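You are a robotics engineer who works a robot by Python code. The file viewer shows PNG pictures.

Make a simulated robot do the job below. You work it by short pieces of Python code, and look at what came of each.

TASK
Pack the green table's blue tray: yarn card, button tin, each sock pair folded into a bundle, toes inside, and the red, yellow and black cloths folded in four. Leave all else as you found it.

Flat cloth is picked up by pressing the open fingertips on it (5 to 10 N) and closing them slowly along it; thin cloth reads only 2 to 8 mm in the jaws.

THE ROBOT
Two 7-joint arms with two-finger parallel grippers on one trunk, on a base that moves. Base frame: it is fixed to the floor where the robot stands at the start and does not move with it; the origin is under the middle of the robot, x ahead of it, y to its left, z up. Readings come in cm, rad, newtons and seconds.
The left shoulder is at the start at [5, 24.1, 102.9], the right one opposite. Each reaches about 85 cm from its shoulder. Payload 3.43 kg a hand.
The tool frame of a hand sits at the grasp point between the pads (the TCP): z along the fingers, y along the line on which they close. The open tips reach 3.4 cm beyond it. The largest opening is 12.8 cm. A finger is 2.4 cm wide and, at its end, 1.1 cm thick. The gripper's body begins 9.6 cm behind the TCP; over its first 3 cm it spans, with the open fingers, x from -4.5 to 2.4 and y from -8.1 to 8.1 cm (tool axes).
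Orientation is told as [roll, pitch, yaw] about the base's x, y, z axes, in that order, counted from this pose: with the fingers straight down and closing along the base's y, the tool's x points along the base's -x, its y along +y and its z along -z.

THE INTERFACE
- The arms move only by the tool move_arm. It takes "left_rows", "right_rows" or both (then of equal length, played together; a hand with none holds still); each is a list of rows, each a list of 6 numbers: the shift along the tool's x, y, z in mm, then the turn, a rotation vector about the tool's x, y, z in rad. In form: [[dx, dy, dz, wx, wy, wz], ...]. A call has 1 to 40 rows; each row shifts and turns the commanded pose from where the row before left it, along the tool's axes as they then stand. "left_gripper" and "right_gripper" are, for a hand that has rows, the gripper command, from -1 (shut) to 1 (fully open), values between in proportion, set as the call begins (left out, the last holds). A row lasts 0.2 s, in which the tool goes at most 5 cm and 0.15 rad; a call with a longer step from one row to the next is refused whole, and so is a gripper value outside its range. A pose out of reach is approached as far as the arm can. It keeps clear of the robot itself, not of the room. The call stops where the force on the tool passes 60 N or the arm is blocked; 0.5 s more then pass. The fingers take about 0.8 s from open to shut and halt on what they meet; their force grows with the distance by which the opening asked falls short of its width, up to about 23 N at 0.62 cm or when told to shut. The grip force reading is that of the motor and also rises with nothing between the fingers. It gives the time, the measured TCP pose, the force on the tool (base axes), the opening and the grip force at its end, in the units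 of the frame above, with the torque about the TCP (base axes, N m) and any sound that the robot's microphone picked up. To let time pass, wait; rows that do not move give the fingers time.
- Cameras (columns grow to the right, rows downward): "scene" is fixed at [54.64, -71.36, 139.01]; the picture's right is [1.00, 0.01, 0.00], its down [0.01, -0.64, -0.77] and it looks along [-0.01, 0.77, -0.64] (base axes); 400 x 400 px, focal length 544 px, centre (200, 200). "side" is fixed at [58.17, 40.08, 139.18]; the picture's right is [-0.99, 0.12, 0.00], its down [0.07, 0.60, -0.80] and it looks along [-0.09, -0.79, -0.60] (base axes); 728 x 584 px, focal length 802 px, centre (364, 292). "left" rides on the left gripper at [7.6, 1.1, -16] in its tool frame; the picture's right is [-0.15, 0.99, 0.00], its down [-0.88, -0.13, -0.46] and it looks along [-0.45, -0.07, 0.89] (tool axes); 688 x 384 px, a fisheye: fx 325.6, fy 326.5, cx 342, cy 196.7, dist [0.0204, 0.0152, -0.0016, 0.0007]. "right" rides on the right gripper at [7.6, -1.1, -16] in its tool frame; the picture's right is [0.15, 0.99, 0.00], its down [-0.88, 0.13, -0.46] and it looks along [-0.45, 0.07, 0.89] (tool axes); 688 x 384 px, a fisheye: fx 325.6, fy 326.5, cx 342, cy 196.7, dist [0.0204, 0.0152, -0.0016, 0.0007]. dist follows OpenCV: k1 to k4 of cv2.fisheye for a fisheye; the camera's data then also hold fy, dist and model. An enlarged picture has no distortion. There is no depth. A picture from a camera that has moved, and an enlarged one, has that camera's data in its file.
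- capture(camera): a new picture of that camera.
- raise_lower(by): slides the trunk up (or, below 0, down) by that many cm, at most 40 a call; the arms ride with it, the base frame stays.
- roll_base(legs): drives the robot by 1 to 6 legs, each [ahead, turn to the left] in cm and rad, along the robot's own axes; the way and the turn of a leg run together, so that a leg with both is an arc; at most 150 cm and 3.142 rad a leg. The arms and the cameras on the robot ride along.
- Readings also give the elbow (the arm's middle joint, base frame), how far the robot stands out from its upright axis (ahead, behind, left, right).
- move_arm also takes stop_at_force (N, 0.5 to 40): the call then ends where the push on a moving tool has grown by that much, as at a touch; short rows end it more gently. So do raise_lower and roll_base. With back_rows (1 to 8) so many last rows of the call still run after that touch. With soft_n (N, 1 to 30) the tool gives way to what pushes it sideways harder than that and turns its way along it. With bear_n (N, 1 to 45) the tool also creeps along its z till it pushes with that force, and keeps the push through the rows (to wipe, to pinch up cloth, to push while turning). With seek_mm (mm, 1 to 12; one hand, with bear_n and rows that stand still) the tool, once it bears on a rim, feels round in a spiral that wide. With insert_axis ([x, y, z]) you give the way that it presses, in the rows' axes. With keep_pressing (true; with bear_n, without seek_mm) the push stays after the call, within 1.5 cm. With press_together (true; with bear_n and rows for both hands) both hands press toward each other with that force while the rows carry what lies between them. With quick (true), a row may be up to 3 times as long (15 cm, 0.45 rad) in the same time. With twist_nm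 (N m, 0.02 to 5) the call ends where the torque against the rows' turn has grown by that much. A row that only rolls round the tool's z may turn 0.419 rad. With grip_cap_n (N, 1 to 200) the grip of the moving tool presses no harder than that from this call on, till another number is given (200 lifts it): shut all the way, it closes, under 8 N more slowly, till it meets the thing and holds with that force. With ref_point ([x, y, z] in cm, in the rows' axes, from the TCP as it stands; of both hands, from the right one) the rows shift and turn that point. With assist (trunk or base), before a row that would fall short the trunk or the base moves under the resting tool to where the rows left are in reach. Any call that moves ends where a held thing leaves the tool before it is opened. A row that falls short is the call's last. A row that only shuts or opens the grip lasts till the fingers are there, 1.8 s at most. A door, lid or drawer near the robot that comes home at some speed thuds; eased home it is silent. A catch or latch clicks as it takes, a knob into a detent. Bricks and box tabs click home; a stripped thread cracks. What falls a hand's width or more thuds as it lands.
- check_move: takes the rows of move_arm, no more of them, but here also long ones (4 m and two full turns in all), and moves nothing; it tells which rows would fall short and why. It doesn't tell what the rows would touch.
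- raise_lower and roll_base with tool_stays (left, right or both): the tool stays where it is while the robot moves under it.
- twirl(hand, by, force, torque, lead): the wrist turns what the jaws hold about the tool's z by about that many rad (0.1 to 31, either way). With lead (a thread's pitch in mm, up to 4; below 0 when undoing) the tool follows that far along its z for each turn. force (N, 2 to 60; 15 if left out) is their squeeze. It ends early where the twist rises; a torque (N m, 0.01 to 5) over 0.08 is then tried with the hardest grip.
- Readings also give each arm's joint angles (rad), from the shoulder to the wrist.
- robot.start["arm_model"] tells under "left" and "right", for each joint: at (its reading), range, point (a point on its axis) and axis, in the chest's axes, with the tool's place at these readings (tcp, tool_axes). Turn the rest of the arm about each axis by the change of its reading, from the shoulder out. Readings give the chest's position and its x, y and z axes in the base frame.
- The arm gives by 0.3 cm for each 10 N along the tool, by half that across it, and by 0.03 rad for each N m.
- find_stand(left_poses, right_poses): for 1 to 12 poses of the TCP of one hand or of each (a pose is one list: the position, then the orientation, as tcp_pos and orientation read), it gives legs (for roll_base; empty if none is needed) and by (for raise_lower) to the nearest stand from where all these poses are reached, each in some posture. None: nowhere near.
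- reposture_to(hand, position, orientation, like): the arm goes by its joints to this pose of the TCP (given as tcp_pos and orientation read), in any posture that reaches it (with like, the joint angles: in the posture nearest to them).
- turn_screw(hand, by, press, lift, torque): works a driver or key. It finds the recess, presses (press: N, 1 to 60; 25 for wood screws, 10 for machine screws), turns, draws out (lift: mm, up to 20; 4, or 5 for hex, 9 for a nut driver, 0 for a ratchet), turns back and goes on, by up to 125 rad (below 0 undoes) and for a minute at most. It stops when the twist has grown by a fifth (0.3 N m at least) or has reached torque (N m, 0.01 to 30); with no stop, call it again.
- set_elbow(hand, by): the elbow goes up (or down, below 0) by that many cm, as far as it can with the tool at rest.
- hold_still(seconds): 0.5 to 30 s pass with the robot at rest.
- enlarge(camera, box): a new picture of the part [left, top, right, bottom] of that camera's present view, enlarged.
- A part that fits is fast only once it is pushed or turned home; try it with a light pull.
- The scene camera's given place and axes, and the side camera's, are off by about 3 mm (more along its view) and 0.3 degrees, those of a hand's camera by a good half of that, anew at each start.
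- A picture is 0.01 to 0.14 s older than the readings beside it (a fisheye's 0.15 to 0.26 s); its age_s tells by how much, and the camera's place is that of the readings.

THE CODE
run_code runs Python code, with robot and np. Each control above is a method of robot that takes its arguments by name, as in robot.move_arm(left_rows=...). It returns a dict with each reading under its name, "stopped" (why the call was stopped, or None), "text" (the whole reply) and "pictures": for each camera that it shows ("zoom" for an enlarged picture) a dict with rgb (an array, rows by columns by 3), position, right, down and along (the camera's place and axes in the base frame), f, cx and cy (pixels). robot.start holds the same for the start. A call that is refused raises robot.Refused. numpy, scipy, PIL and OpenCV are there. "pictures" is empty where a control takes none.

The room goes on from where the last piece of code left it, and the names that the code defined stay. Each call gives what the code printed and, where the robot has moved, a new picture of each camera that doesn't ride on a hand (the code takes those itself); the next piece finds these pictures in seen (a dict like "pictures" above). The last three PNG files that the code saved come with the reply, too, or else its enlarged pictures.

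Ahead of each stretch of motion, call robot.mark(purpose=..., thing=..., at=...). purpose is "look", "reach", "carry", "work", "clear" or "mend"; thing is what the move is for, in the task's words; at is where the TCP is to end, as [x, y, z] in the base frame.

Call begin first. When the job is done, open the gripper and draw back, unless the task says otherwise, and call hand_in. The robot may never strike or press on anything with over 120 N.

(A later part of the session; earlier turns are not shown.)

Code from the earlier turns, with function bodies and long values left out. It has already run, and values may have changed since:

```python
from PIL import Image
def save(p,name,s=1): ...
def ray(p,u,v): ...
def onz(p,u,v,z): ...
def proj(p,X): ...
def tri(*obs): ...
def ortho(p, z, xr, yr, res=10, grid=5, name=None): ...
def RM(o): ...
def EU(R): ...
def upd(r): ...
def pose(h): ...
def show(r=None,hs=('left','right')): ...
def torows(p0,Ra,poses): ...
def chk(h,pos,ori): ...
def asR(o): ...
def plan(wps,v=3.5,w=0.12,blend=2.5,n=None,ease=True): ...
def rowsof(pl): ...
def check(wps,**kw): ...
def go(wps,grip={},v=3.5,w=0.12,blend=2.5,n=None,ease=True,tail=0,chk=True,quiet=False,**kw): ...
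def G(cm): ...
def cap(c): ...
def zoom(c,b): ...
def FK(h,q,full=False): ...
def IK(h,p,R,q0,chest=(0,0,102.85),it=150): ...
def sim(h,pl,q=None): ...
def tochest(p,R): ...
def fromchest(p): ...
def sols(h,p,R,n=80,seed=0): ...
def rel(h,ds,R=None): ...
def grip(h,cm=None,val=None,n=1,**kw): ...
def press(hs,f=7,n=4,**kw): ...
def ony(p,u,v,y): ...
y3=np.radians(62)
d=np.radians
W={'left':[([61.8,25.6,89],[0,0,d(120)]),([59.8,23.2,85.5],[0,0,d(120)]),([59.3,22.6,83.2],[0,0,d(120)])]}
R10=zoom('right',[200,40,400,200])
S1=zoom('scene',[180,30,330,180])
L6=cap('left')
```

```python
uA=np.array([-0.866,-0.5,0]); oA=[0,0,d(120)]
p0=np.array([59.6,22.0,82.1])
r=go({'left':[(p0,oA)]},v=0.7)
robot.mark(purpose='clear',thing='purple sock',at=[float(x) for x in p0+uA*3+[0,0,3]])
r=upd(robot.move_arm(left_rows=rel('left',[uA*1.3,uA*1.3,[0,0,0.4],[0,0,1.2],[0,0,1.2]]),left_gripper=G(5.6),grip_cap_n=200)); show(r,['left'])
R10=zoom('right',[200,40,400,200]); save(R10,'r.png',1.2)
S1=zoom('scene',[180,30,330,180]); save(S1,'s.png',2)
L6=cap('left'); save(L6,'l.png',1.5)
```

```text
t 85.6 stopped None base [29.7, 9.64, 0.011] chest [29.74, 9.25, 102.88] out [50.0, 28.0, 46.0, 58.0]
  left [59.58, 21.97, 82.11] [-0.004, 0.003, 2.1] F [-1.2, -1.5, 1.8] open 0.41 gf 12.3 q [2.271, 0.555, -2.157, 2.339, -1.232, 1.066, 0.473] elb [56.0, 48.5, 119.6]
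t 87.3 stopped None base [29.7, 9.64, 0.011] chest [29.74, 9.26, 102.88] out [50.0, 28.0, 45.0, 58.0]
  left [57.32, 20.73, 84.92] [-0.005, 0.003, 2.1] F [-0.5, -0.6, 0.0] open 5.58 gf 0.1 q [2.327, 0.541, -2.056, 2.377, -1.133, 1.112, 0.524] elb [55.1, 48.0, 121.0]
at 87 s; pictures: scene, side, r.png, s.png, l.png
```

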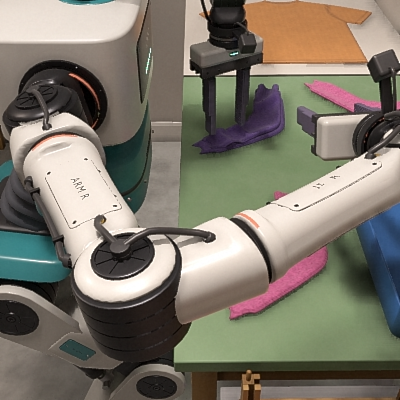

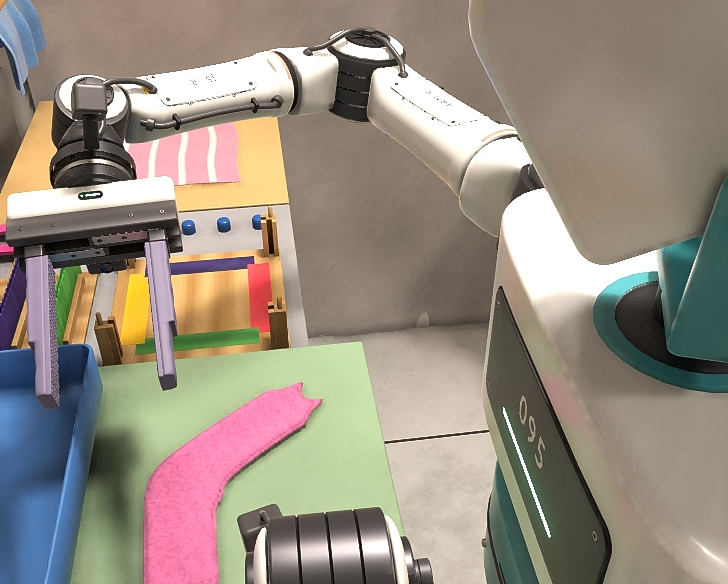

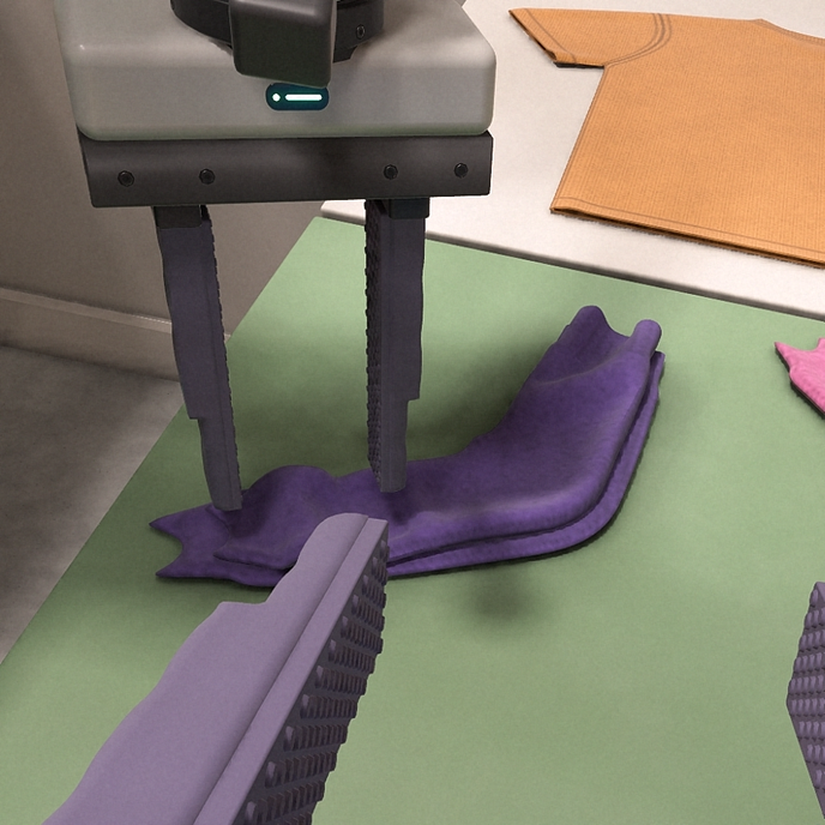

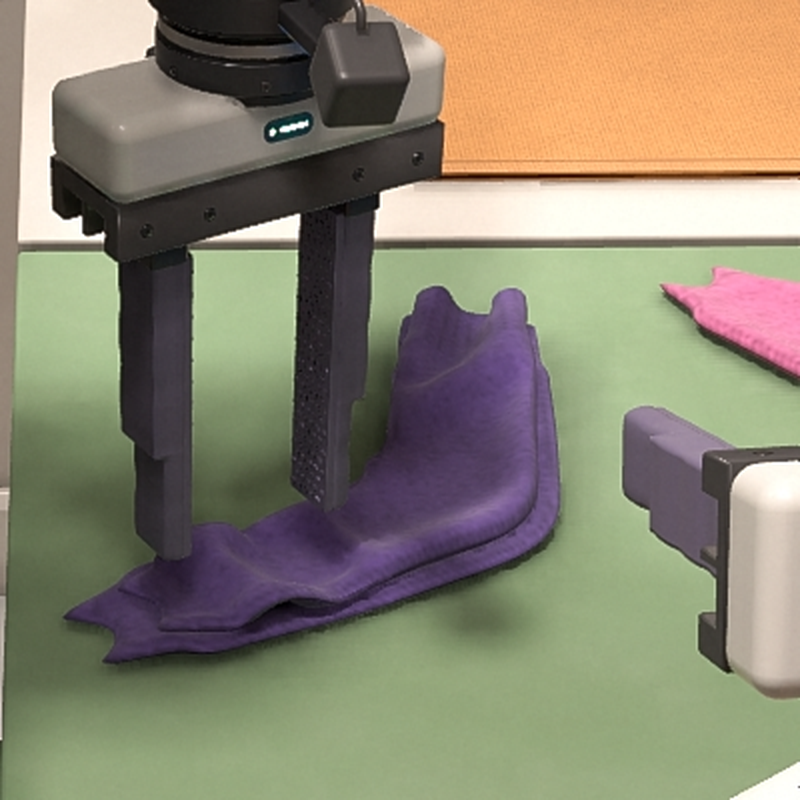

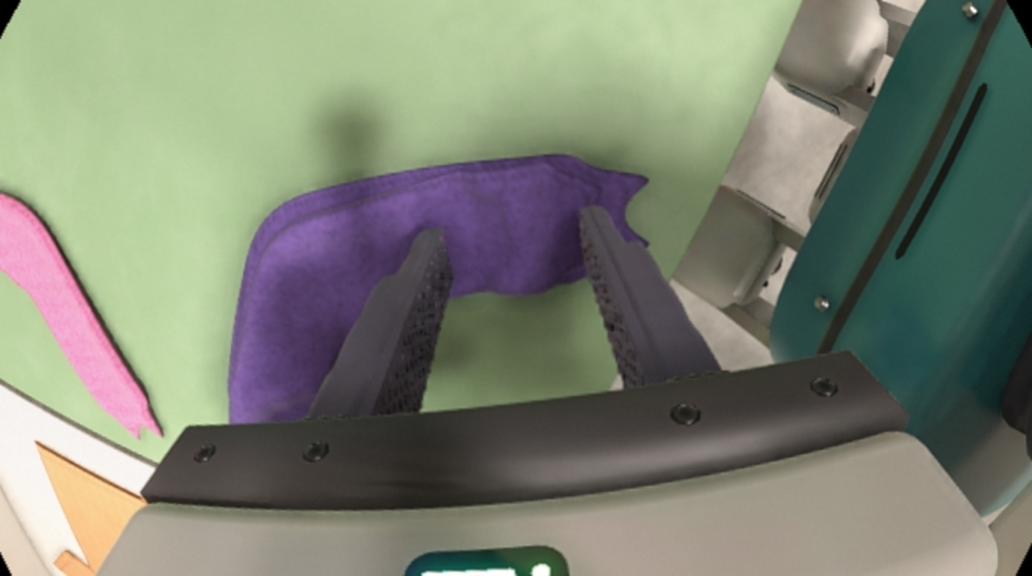

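```python
ZL=zoom('left',[130,60,480,330])
a=ortho(ZL,78.8,(46,78),(10,50),res=20)
b=ortho(S1,78.8,(46,78),(10,50),res=20)
c=ortho(R10,78.8,(46,78),(10,50),res=20)
Image.fromarray(a).save('o1.png');Image.fromarray(np.hstack([b,c])).save('o2.png')
save(zoom('scene',[240,70,300,130]),'s.png',2)
```

```text
at 87 s; pictures: o1.png, o2.png, s.png
```

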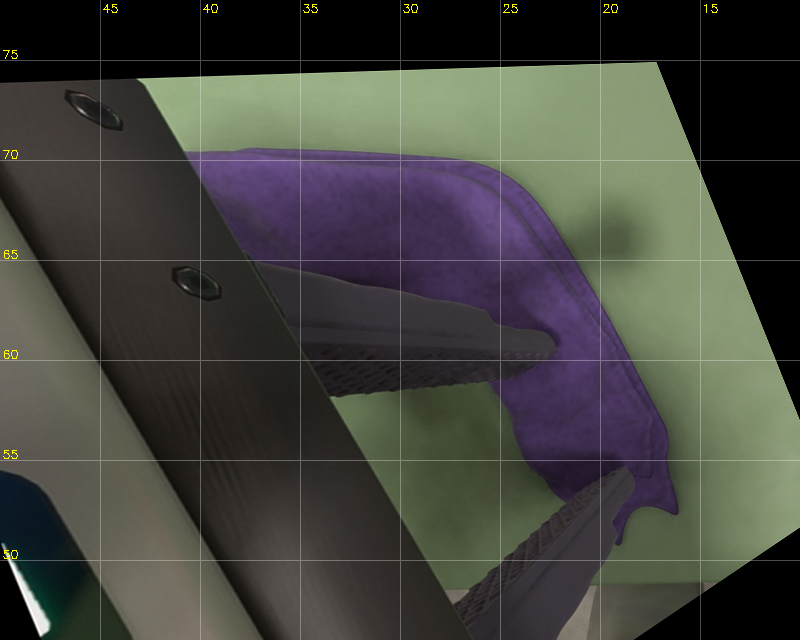

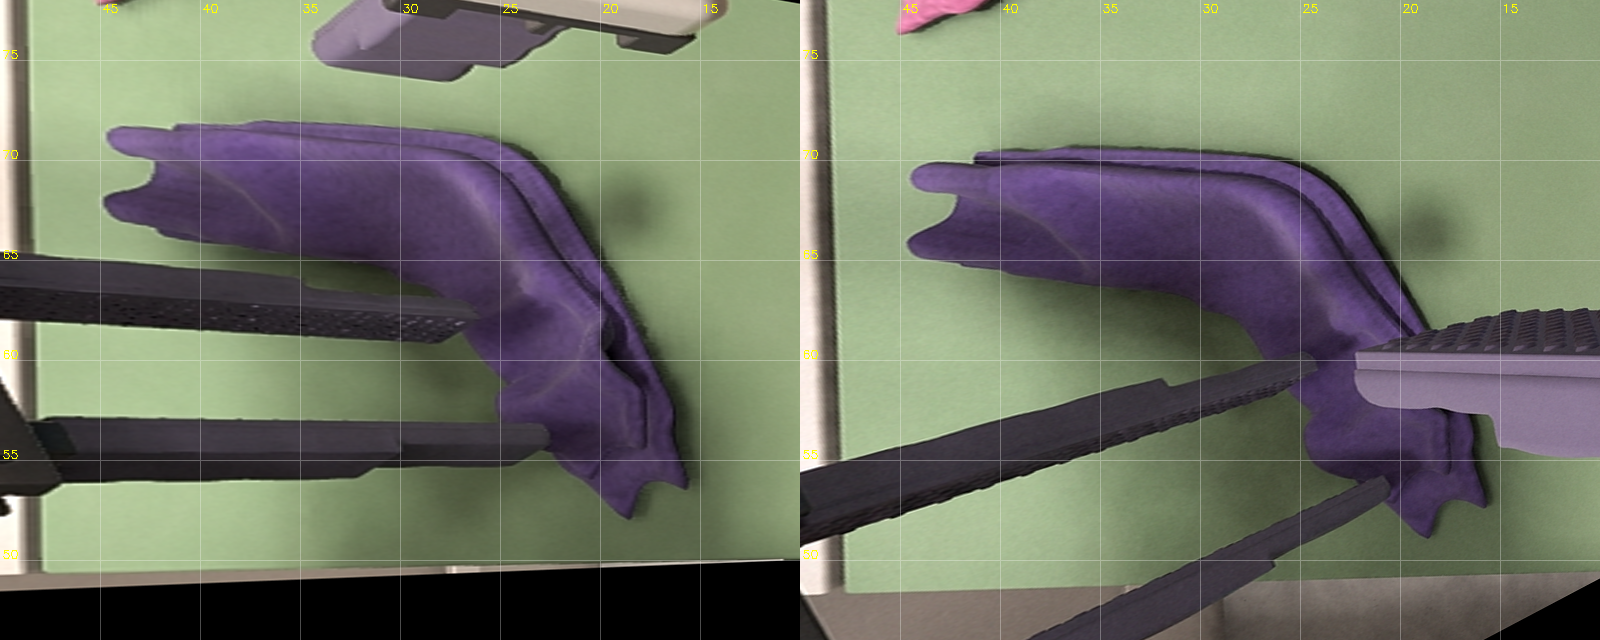

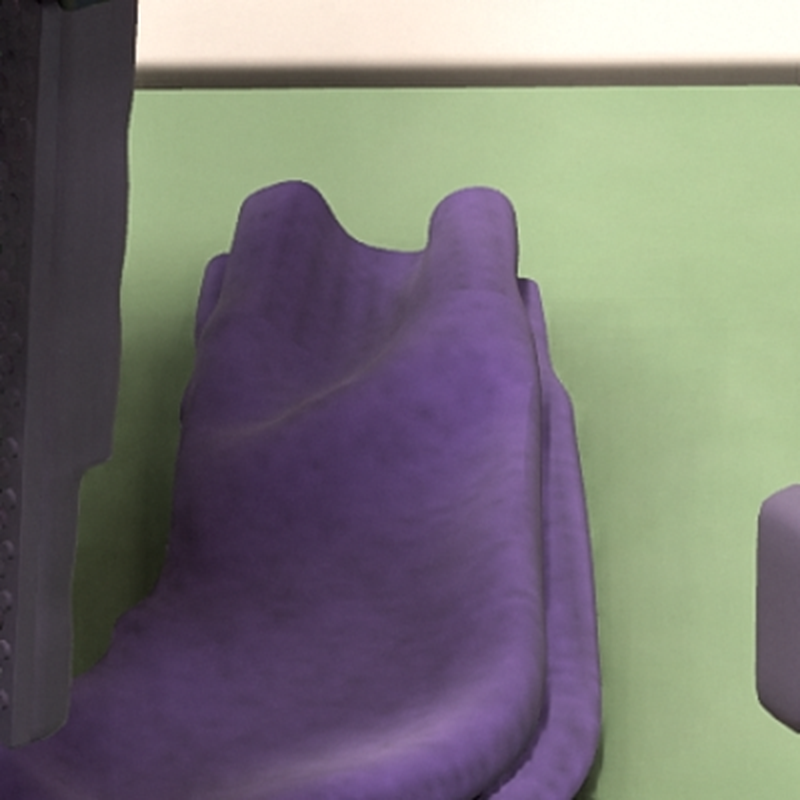

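```python
T=np.array([51.6,17.75]); f=np.array([0.857,0.515])
pp=T+4.5*f
robot.mark(purpose='reach',thing='toes of the purple sock pair',at=[*pp,81.7])
def tip(p,o): return (np.array(p,float)-3.4*RM(o)[:,2],o)
ya=d(121)
F1=[tip([56.8,20.9,82],[0.1,0,ya]),tip([61,23.4,84],[0.3,0,ya+0.15]),tip([64,25.8,82.6],[0.5,0,ya+0.35]),tip([64.9,26.8,80.6],[0.6,0,ya+0.43])]
print(check({'left':[([*pp,83.5],[-0.04,0,ya]),([*pp,81.7],[-0.04,0,ya])]+F1}))
r=go({'left':[([*pp,84],[-0.04,0,ya]),([*pp,82.1],[-0.04,0,ya])]},v=1.5,blend=0.8,grip={'left':G(4.8)})
r=press('left',8,6,keep_pressing=True)
L5=zoom('left',[260,80,460,240]); save(L5,'l0.png')
r=press('left',8,2,left_gripper=-1,grip_cap_n=7)
L5=zoom('left',[260,80,460,240]); save(L5,'l.png')
S1=zoom('scene',[190,100,260,170]); save(S1,'s.png',2)
```

```text
10 rows: every row is in reach
t 88.6 stopped None base [29.7, 9.64, 0.011] chest [29.74, 9.26, 102.89] out [50.0, 28.0, 42.0, 58.0]
  left [55.49, 20.06, 82.03] [-0.037, 0.0, 2.108] F [-1.8, -0.1, 1.5] open 4.79 gf 0.1 q [2.316, 0.431, -2.105, 2.445, -1.241, 1.004, 0.695] elb [56.4, 45.0, 121.7]
t 90.0 stopped None base [29.7, 9.64, 0.011] chest [29.72, 9.25, 102.9] out [50.0, 28.0, 42.0, 58.0]
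  left [55.49, 20.04, 81.69] [-0.038, 0.0, 2.108] F [-1.1, -0.5, 6.8] open 4.76 gf 0.0 q [2.309, 0.424, -2.114, 2.447, -1.258, 0.997, 0.707] elb [56.6, 44.8, 121.6]
t 94.4 stopped None base [29.7, 9.64, 0.011] chest [29.73, 9.25, 102.89] out [50.0, 28.0, 42.0, 58.0]
  left [55.55, 19.99, 81.74] [-0.045, 0.0, 2.107] F [0.0, 0.3, 6.6] open 0.61 gf 8.2 q [2.309, 0.419, -2.108, 2.445, -1.26, 1.002, 0.712] elb [56.6, 44.6, 121.7]
at 94 s; pictures: scene, side, l0.png, l.png, s.png
```

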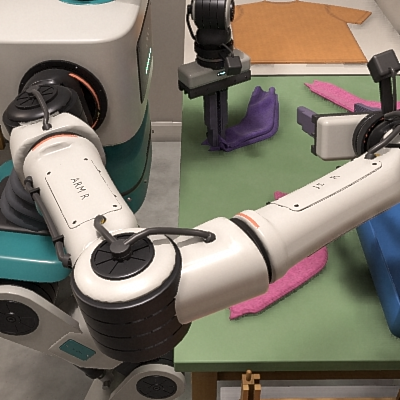

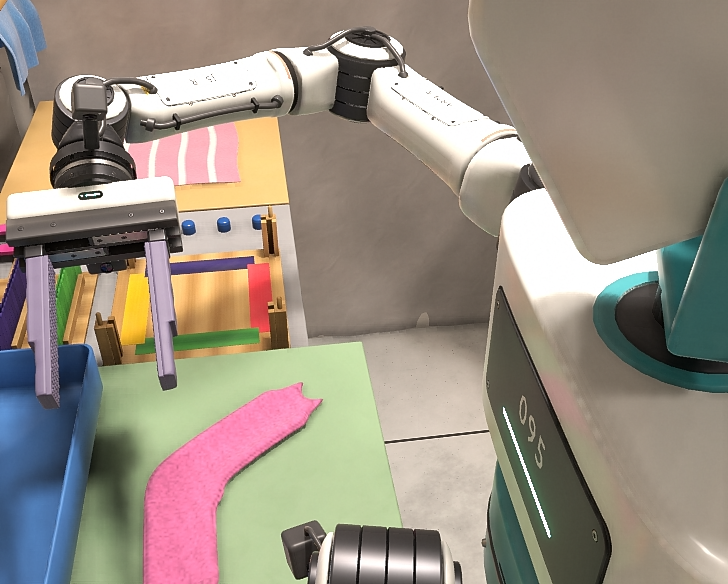

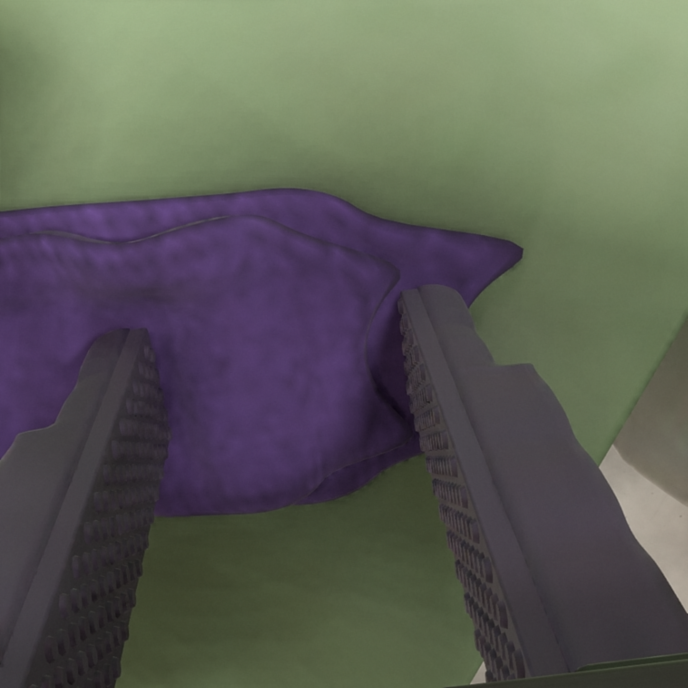

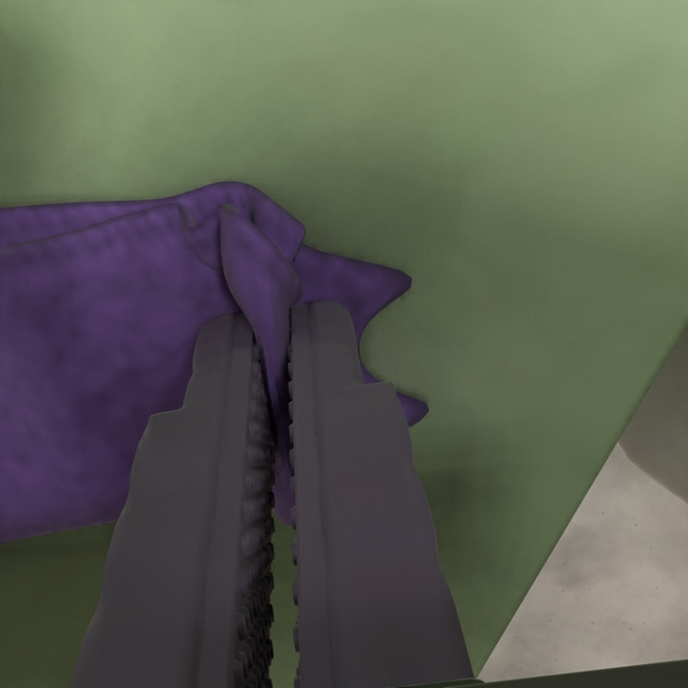

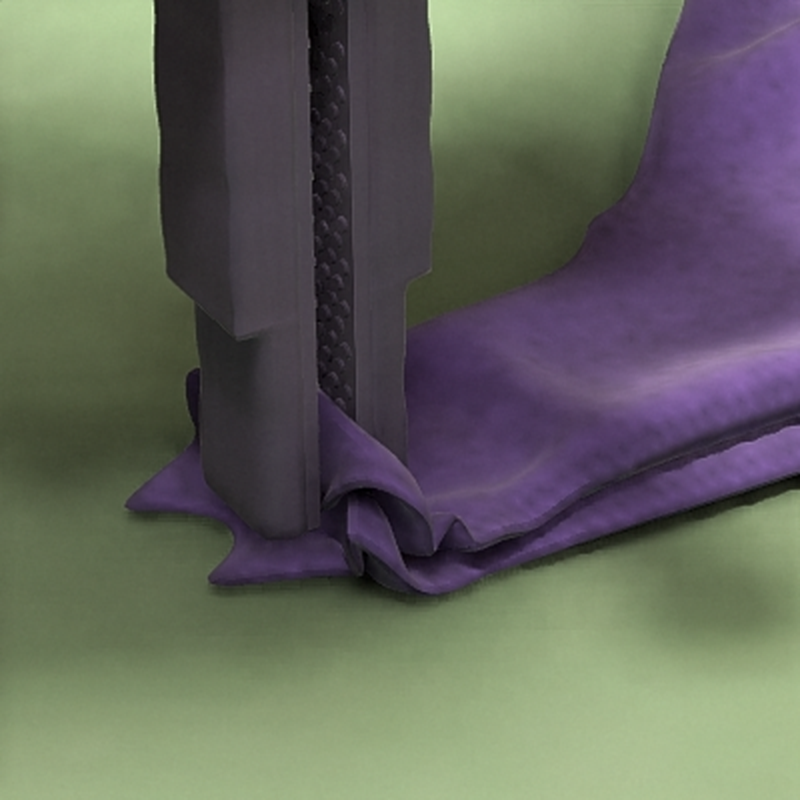

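```python
robot.mark(purpose='work',thing='purple sock pair: fold the toes in',at=[float(x) for x in F1[-1][0]])
r=go({'left':F1},v=1.3,w=0.08,blend=1.0,grip={'left':-1},grip_cap_n=15)
R10=zoom('right',[220,40,400,190]); save(R10,'r.png',1.2)
S1=zoom('scene',[200,70,310,170]); save(S1,'s.png',2)
L6=cap('left'); save(L6,'l.png',1.5)
```

```text
t 98.1 stopped None base [29.7, 9.64, 0.011] chest [29.74, 9.26, 102.82] out [50.0, 28.0, 56.0, 58.0]
  left [65.86, 28.45, 83.06] [0.604, -0.002, 2.546] F [-1.9, -0.5, 2.0] open 0.54 gf 12.9 q [2.026, 0.991, -2.162, 1.874, -0.764, 1.253, -0.002] elb [51.4, 58.59, 109.9]
at 98 s; pictures: scene, side, r.png, s.png, l.png
```

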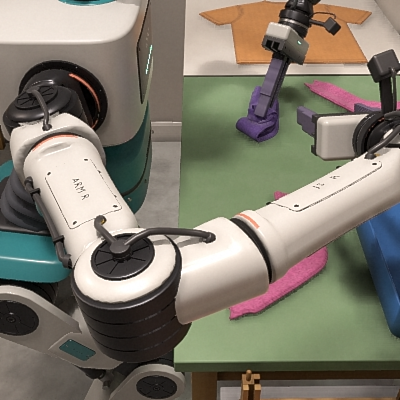

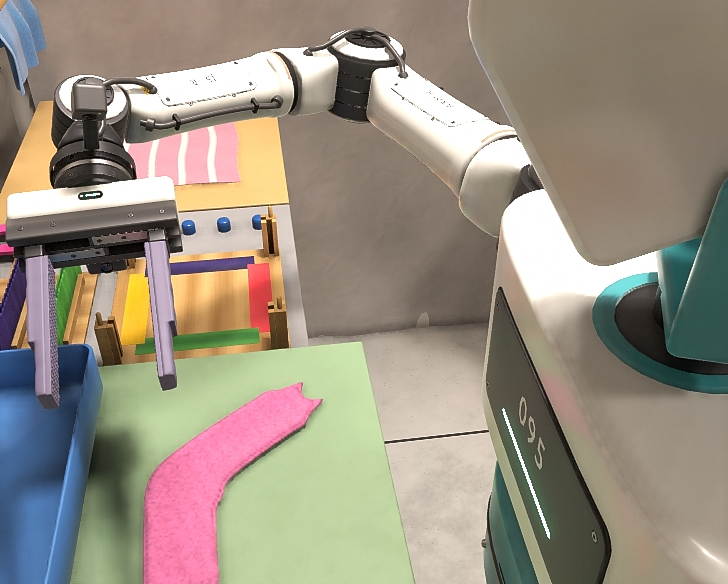

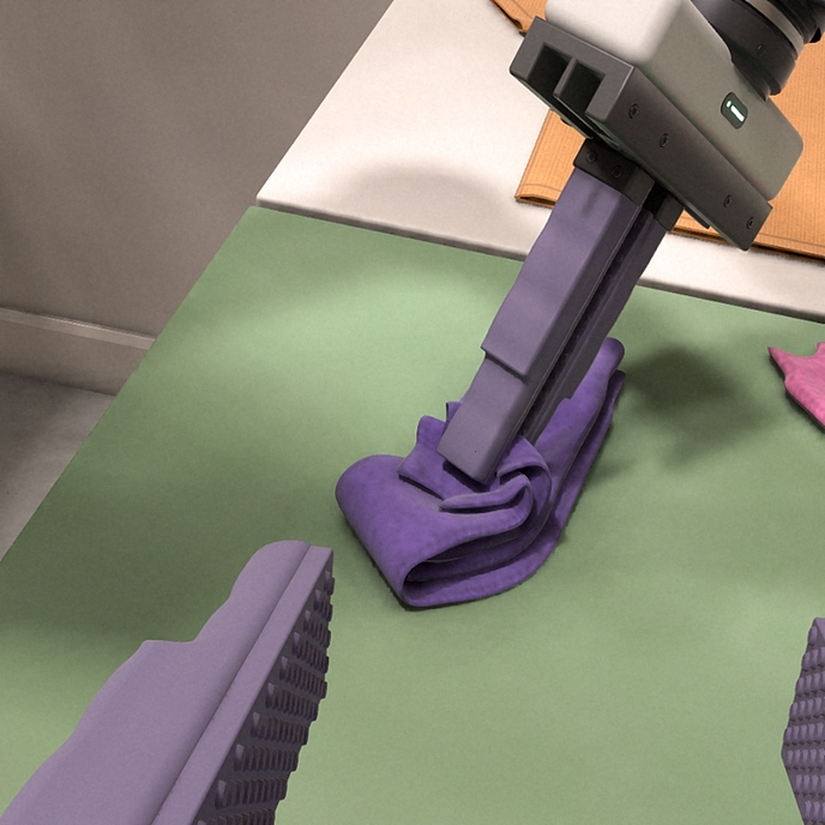

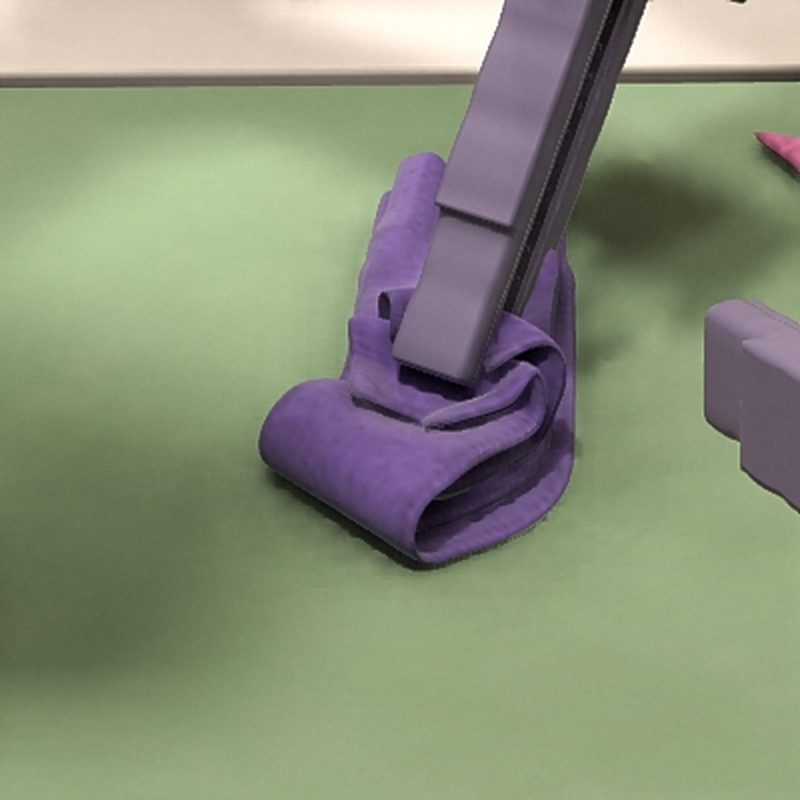

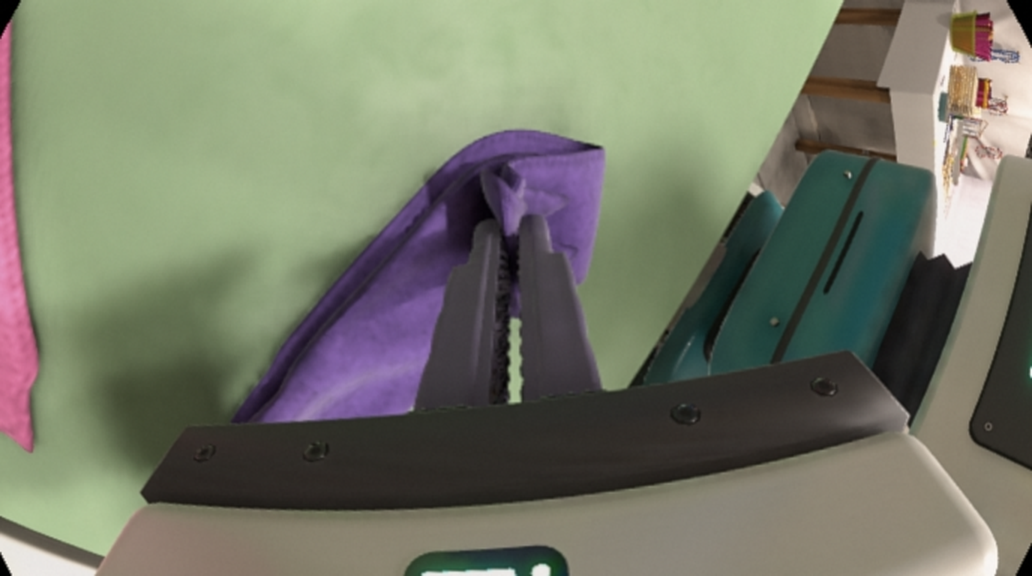

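```python
robot.mark(purpose='clear',thing='purple sock pair',at=[67,36,89])
r=grip('left',2.6,grip_cap_n=200)
p,R=pose('left')
robot.mark(purpose='reach',thing='cuffs of the purple sock pair',at=[66,37.5,81.8])
W={'left':[(p+[1.2,2.4,1.8],R),([66.8,35.5,88],[0.15,0,d(172)]),([66.2,37,88],[0,0,d(178)])]}
r=go(W,v=2,w=0.1,blend=1.2)
R10=zoom('right',[220,40,400,190]); save(R10,'r.png',1.2)
S1=zoom('scene',[200,70,310,170]); save(S1,'s.png',2)
ZL=zoom('left',[230,80,560,300]); a=ortho(ZL,79.3,(53,78),(16,48),res=28,grid=2,name='o1.png')
```

```text
t 99.5 stopped None base [29.7, 9.64, 0.011] chest [29.74, 9.26, 102.81] out [50.0, 28.0, 56.0, 58.0]
  left [65.9, 28.48, 83.11] [0.604, -0.002, 2.545] F [-3.1, -0.8, 1.9] open 2.65 gf 0.0 q [2.028, 0.991, -2.162, 1.874, -0.764, 1.255, -0.002] elb [51.4, 58.59, 109.9]
t 102.5 stopped None base [29.7, 9.64, 0.011] chest [29.74, 9.26, 102.89] out [50.0, 28.0, 58.0, 58.0]
  left [66.22, 37.06, 87.99] [-0.002, 0.0, 3.108] F [-0.8, -1.1, 1.0] open 2.65 gf 0.1 q [2.332, 1.075, -2.149, 2.131, -1.225, 1.494, 0.899] elb [46.9, 60.0, 113.3]
at 102 s; pictures: scene, side, r.png, s.png, o1.png
```

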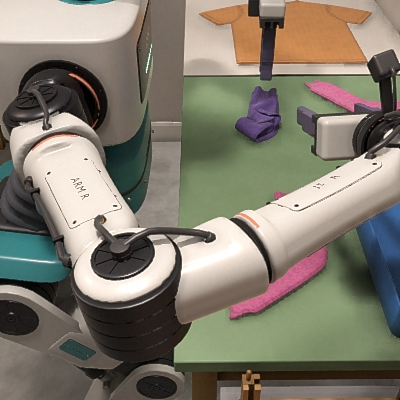

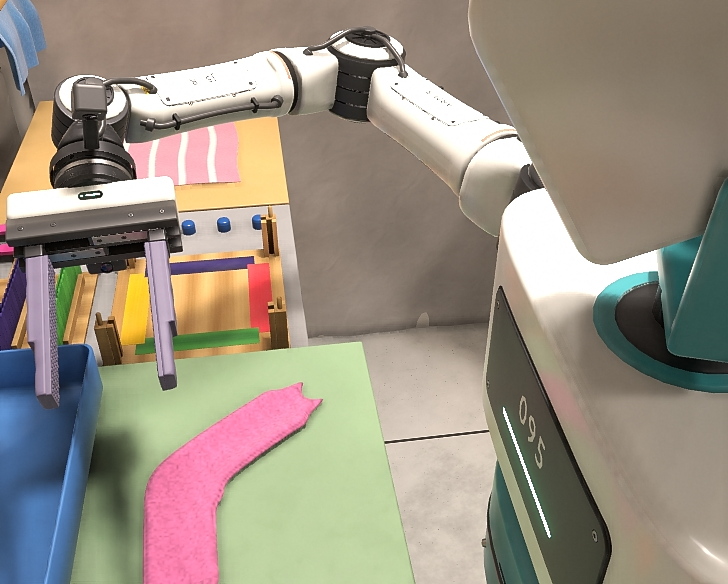

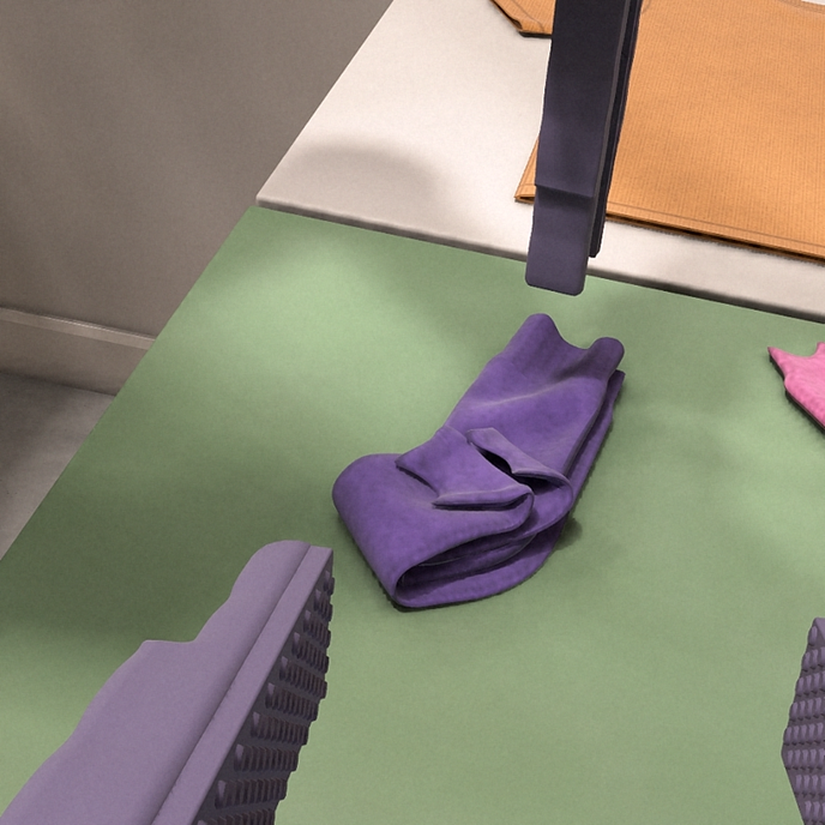

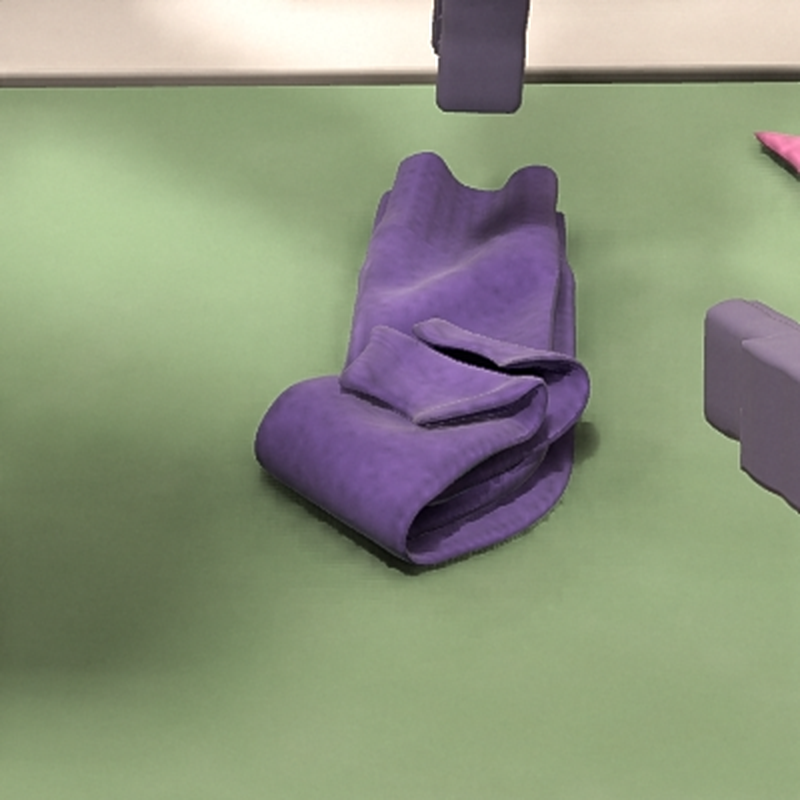

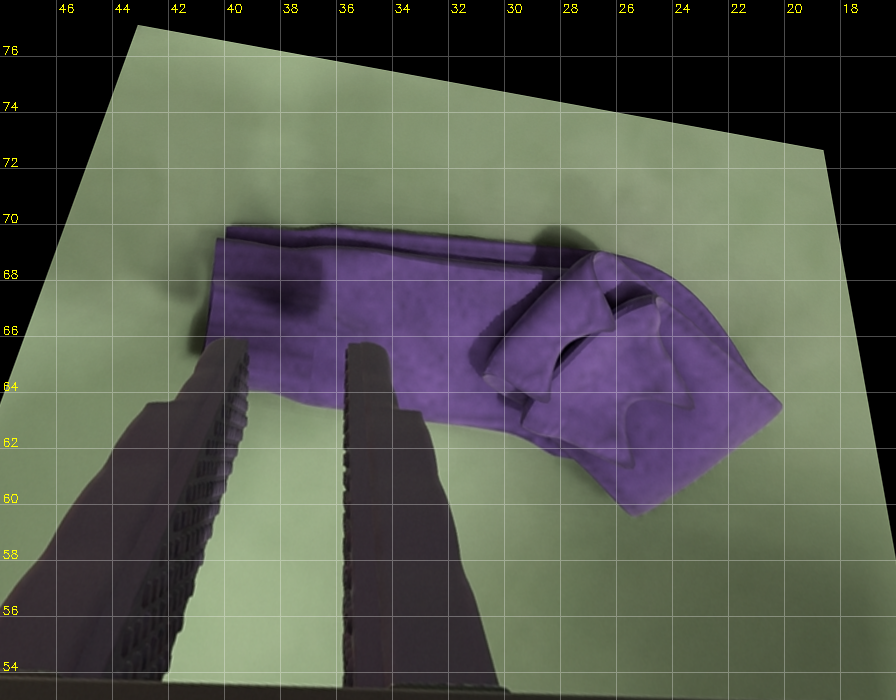

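```python
pp=np.array([66.6,37.4]); ya=d(176)
F2=[tip([66.6,36.9,81.5],[-0.08,0,ya]),tip([66.2,33,84.3],[-0.25,0,ya-0.2]),tip([65.3,29.6,83.7],[-0.4,0,ya-0.42]),tip([64.7,27.9,82.4],[-0.45,0,ya-0.52])]
print(check({'left':[([*pp,81.8],[0,0,ya])]+F2+[tip([60.5,22,82.4],[-0.45,0,ya-0.52])]}))
r=go({'left':[([*pp,85],[0,0,ya]),([*pp,82.2],[0,0,ya])]},v=1.6,blend=0.8,grip={'left':G(4.2)})
r=press('left',8,6,keep_pressing=True)
L5=zoom('left',[260,80,460,240]); save(L5,'l0.png')
r=press('left',8,2,left_gripper=-1,grip_cap_n=7)
L5=zoom('left',[260,80,460,240]); save(L5,'l.png')
S1=zoom('scene',[225,70,305,150]); save(S1,'s.png',2)
```

```text
13 rows: every row is in reach
t 103.9 stopped None base [29.7, 9.64, 0.011] chest [29.74, 9.26, 102.86] out [50.0, 28.0, 58.0, 58.0]
  left [66.59, 37.34, 82.17] [0.003, -0.004, 3.07] F [-1.9, -1.6, 2.8] open 4.25 gf 0.1 q [2.157, 1.101, -2.149, 2.152, -1.375, 1.398, 0.88] elb [47.9, 60.4, 110.5]
t 105.3 stopped None base [29.7, 9.64, 0.011] chest [29.72, 9.25, 102.87] out [50.0, 28.0, 58.0, 58.0]
  left [66.6, 37.31, 81.87] [0.002, -0.002, 3.07] F [-1.8, 0.9, 7.9] open 4.25 gf 0.0 q [2.15, 1.101, -2.15, 2.155, -1.386, 1.391, 0.883] elb [48.0, 60.4, 110.4]
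t 108.9 stopped None base [29.7, 9.64, 0.011] chest [29.7, 9.23, 102.86] out [50.0, 28.0, 58.0, 58.0]
  left [66.6, 37.3, 81.86] [0.005, 0.0, 3.067] F [-2.3, -1.5, 8.7] open 0.71 gf 10.2 q [2.147, 1.105, -2.147, 2.154, -1.386, 1.389, 0.876] elb [47.9, 60.5, 110.3]
at 109 s; pictures: scene, side, l0.png, l.png, s.png
```

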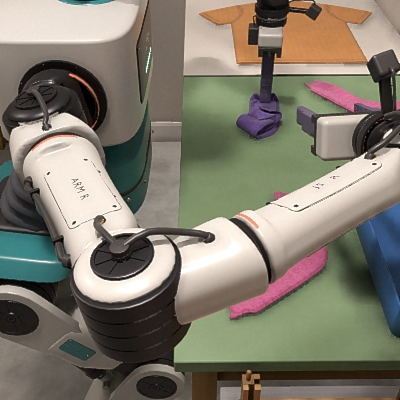

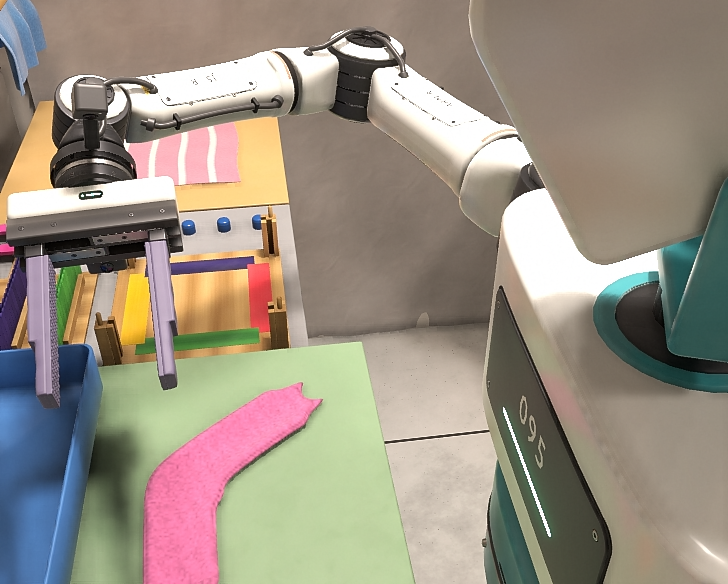

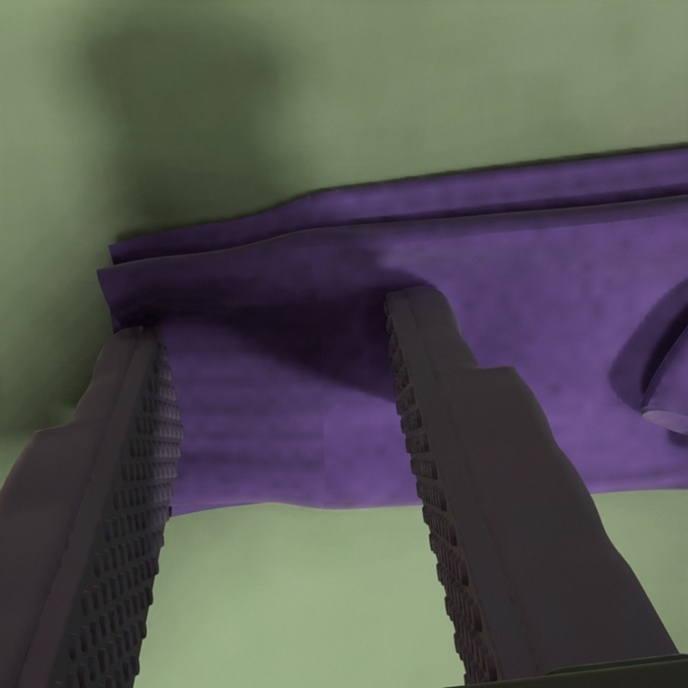

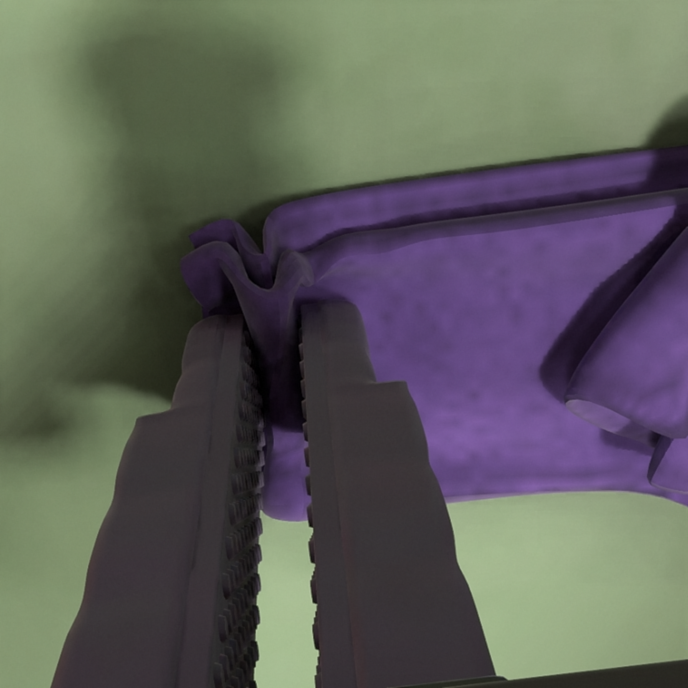

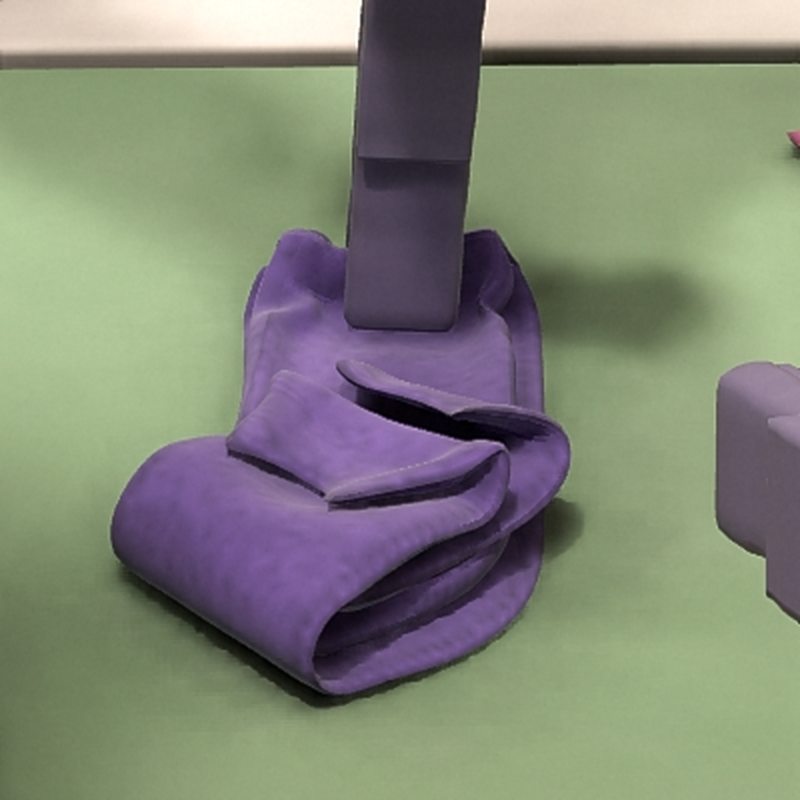

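```python
robot.mark(purpose='work',thing='purple sock pair: fold the cuffs over the toes',at=[float(x) for x in F2[-1][0]])
r=go({'left':F2},v=1.2,w=0.08,blend=1.0,grip={'left':-1},grip_cap_n=15)
R10=zoom('right',[230,50,380,180]); save(R10,'r.png',1.2)
S1=zoom('scene',[220,70,305,155]); save(S1,'s.png',2)
L6=cap('left'); save(L6,'l.png',1.5)
```

```text
t 112.3 stopped None base [29.7, 9.64, 0.011] chest [29.74, 9.26, 102.91] out [50.0, 28.0, 42.0, 58.0]
  left [63.81, 26.65, 85.11] [-0.454, 0.0, 2.552] F [-0.5, 0.3, 1.9] open 0.61 gf 17.3 q [2.187, 0.449, -2.005, 2.311, -1.438, 1.524, 1.117] elb [58.4, 45.4, 118.8]
at 112 s; pictures: scene, side, r.png, s.png, l.png
```

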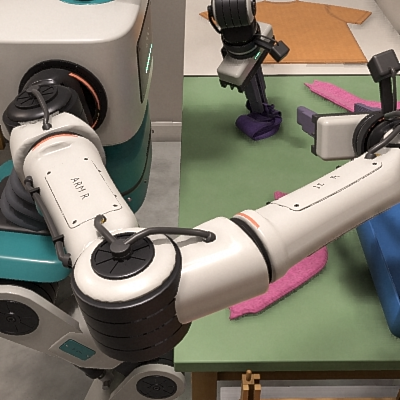

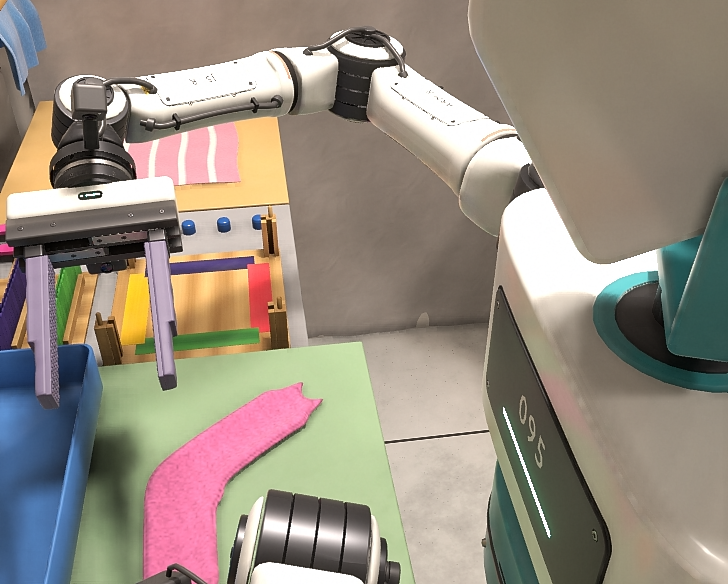

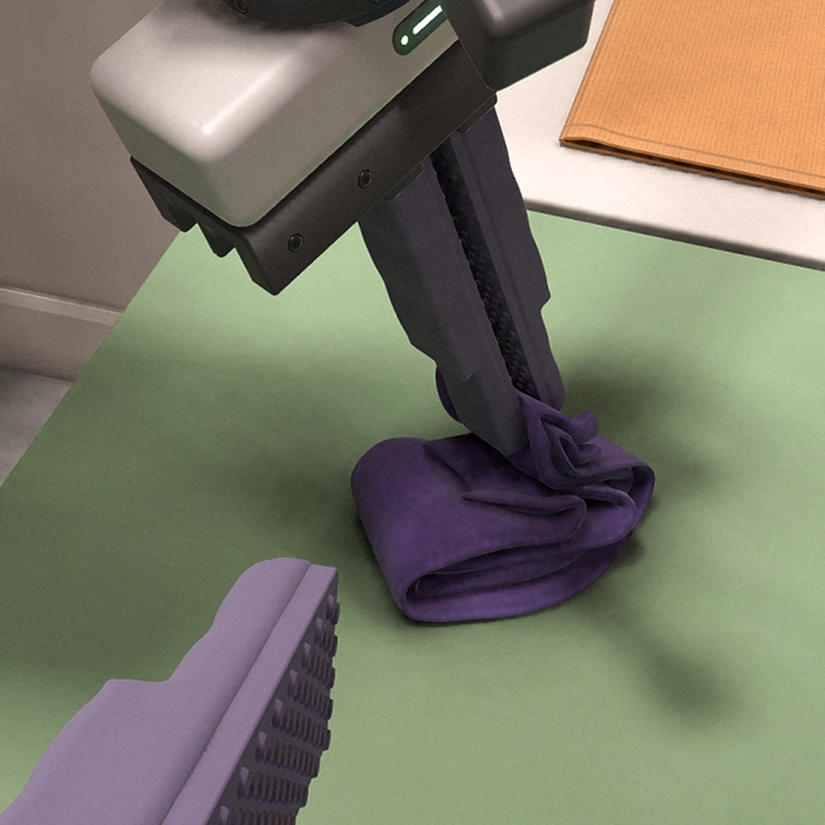

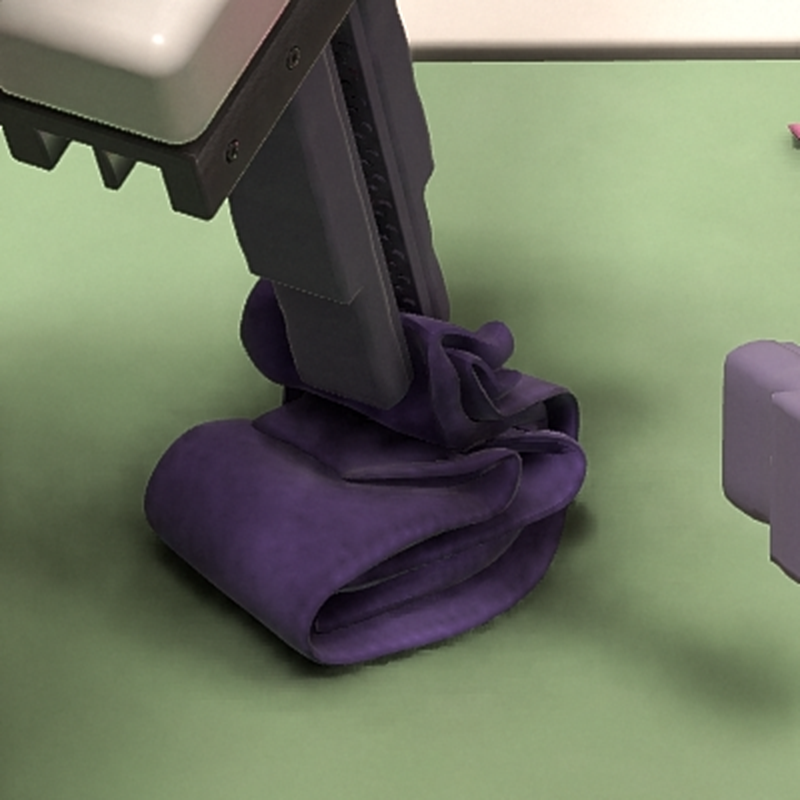

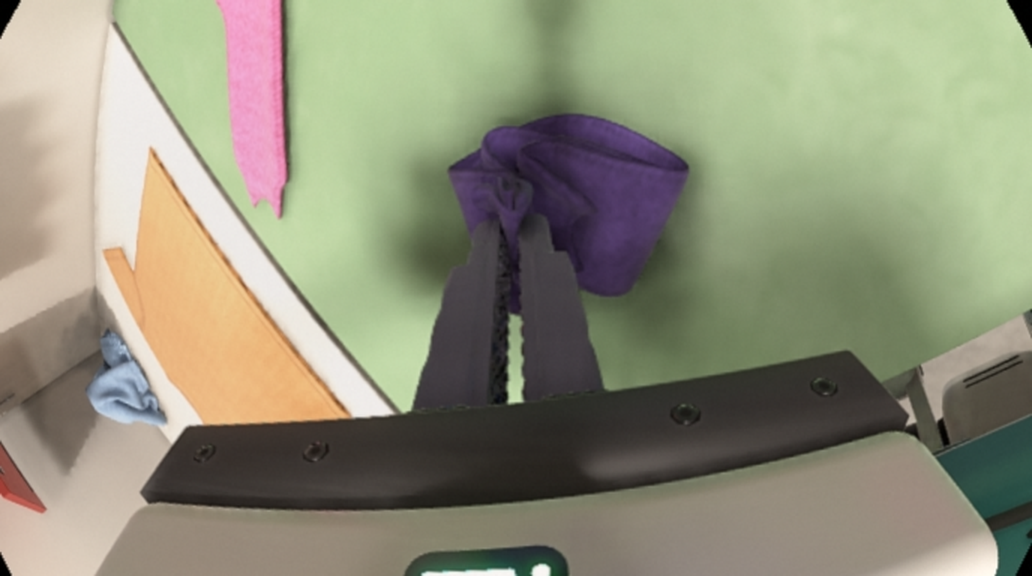

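```python
fw=np.array([np.cos(d(232)),np.sin(d(232)),0]); ob=[-0.2,0,d(146)]
p,R=pose('left'); t0=p+3.4*R[:,2]; print(t0)
r=go({'left':[tip(t0+fw*1.5+[0,0,-0.3],ob)]},v=0.5,w=0.07,grip={'left':G(3.2)},grip_cap_n=200)
R10=zoom('right',[230,50,380,180]); save(R10,'r.png',1.2)
S1=zoom('scene',[220,70,305,155]); save(S1,'s.png',2)
L5=zoom('left',[260,50,480,240]); save(L5,'l.png',1.2)
```

```text
[64.64 27.89 82.05]
t 114.0 stopped None base [29.7, 9.64, 0.011] chest [29.74, 9.26, 102.91] out [50.0, 28.0, 48.0, 58.0]
  left [63.4, 26.12, 85.17] [-0.196, -0.003, 2.552] F [-1.4, -0.7, 1.2] open 3.2 gf 0.0 q [2.145, 0.653, -1.953, 2.279, -1.347, 1.436, 0.918] elb [56.5, 50.9, 116.3]
at 115 s; pictures: scene, side, r.png, s.png, l.png
```

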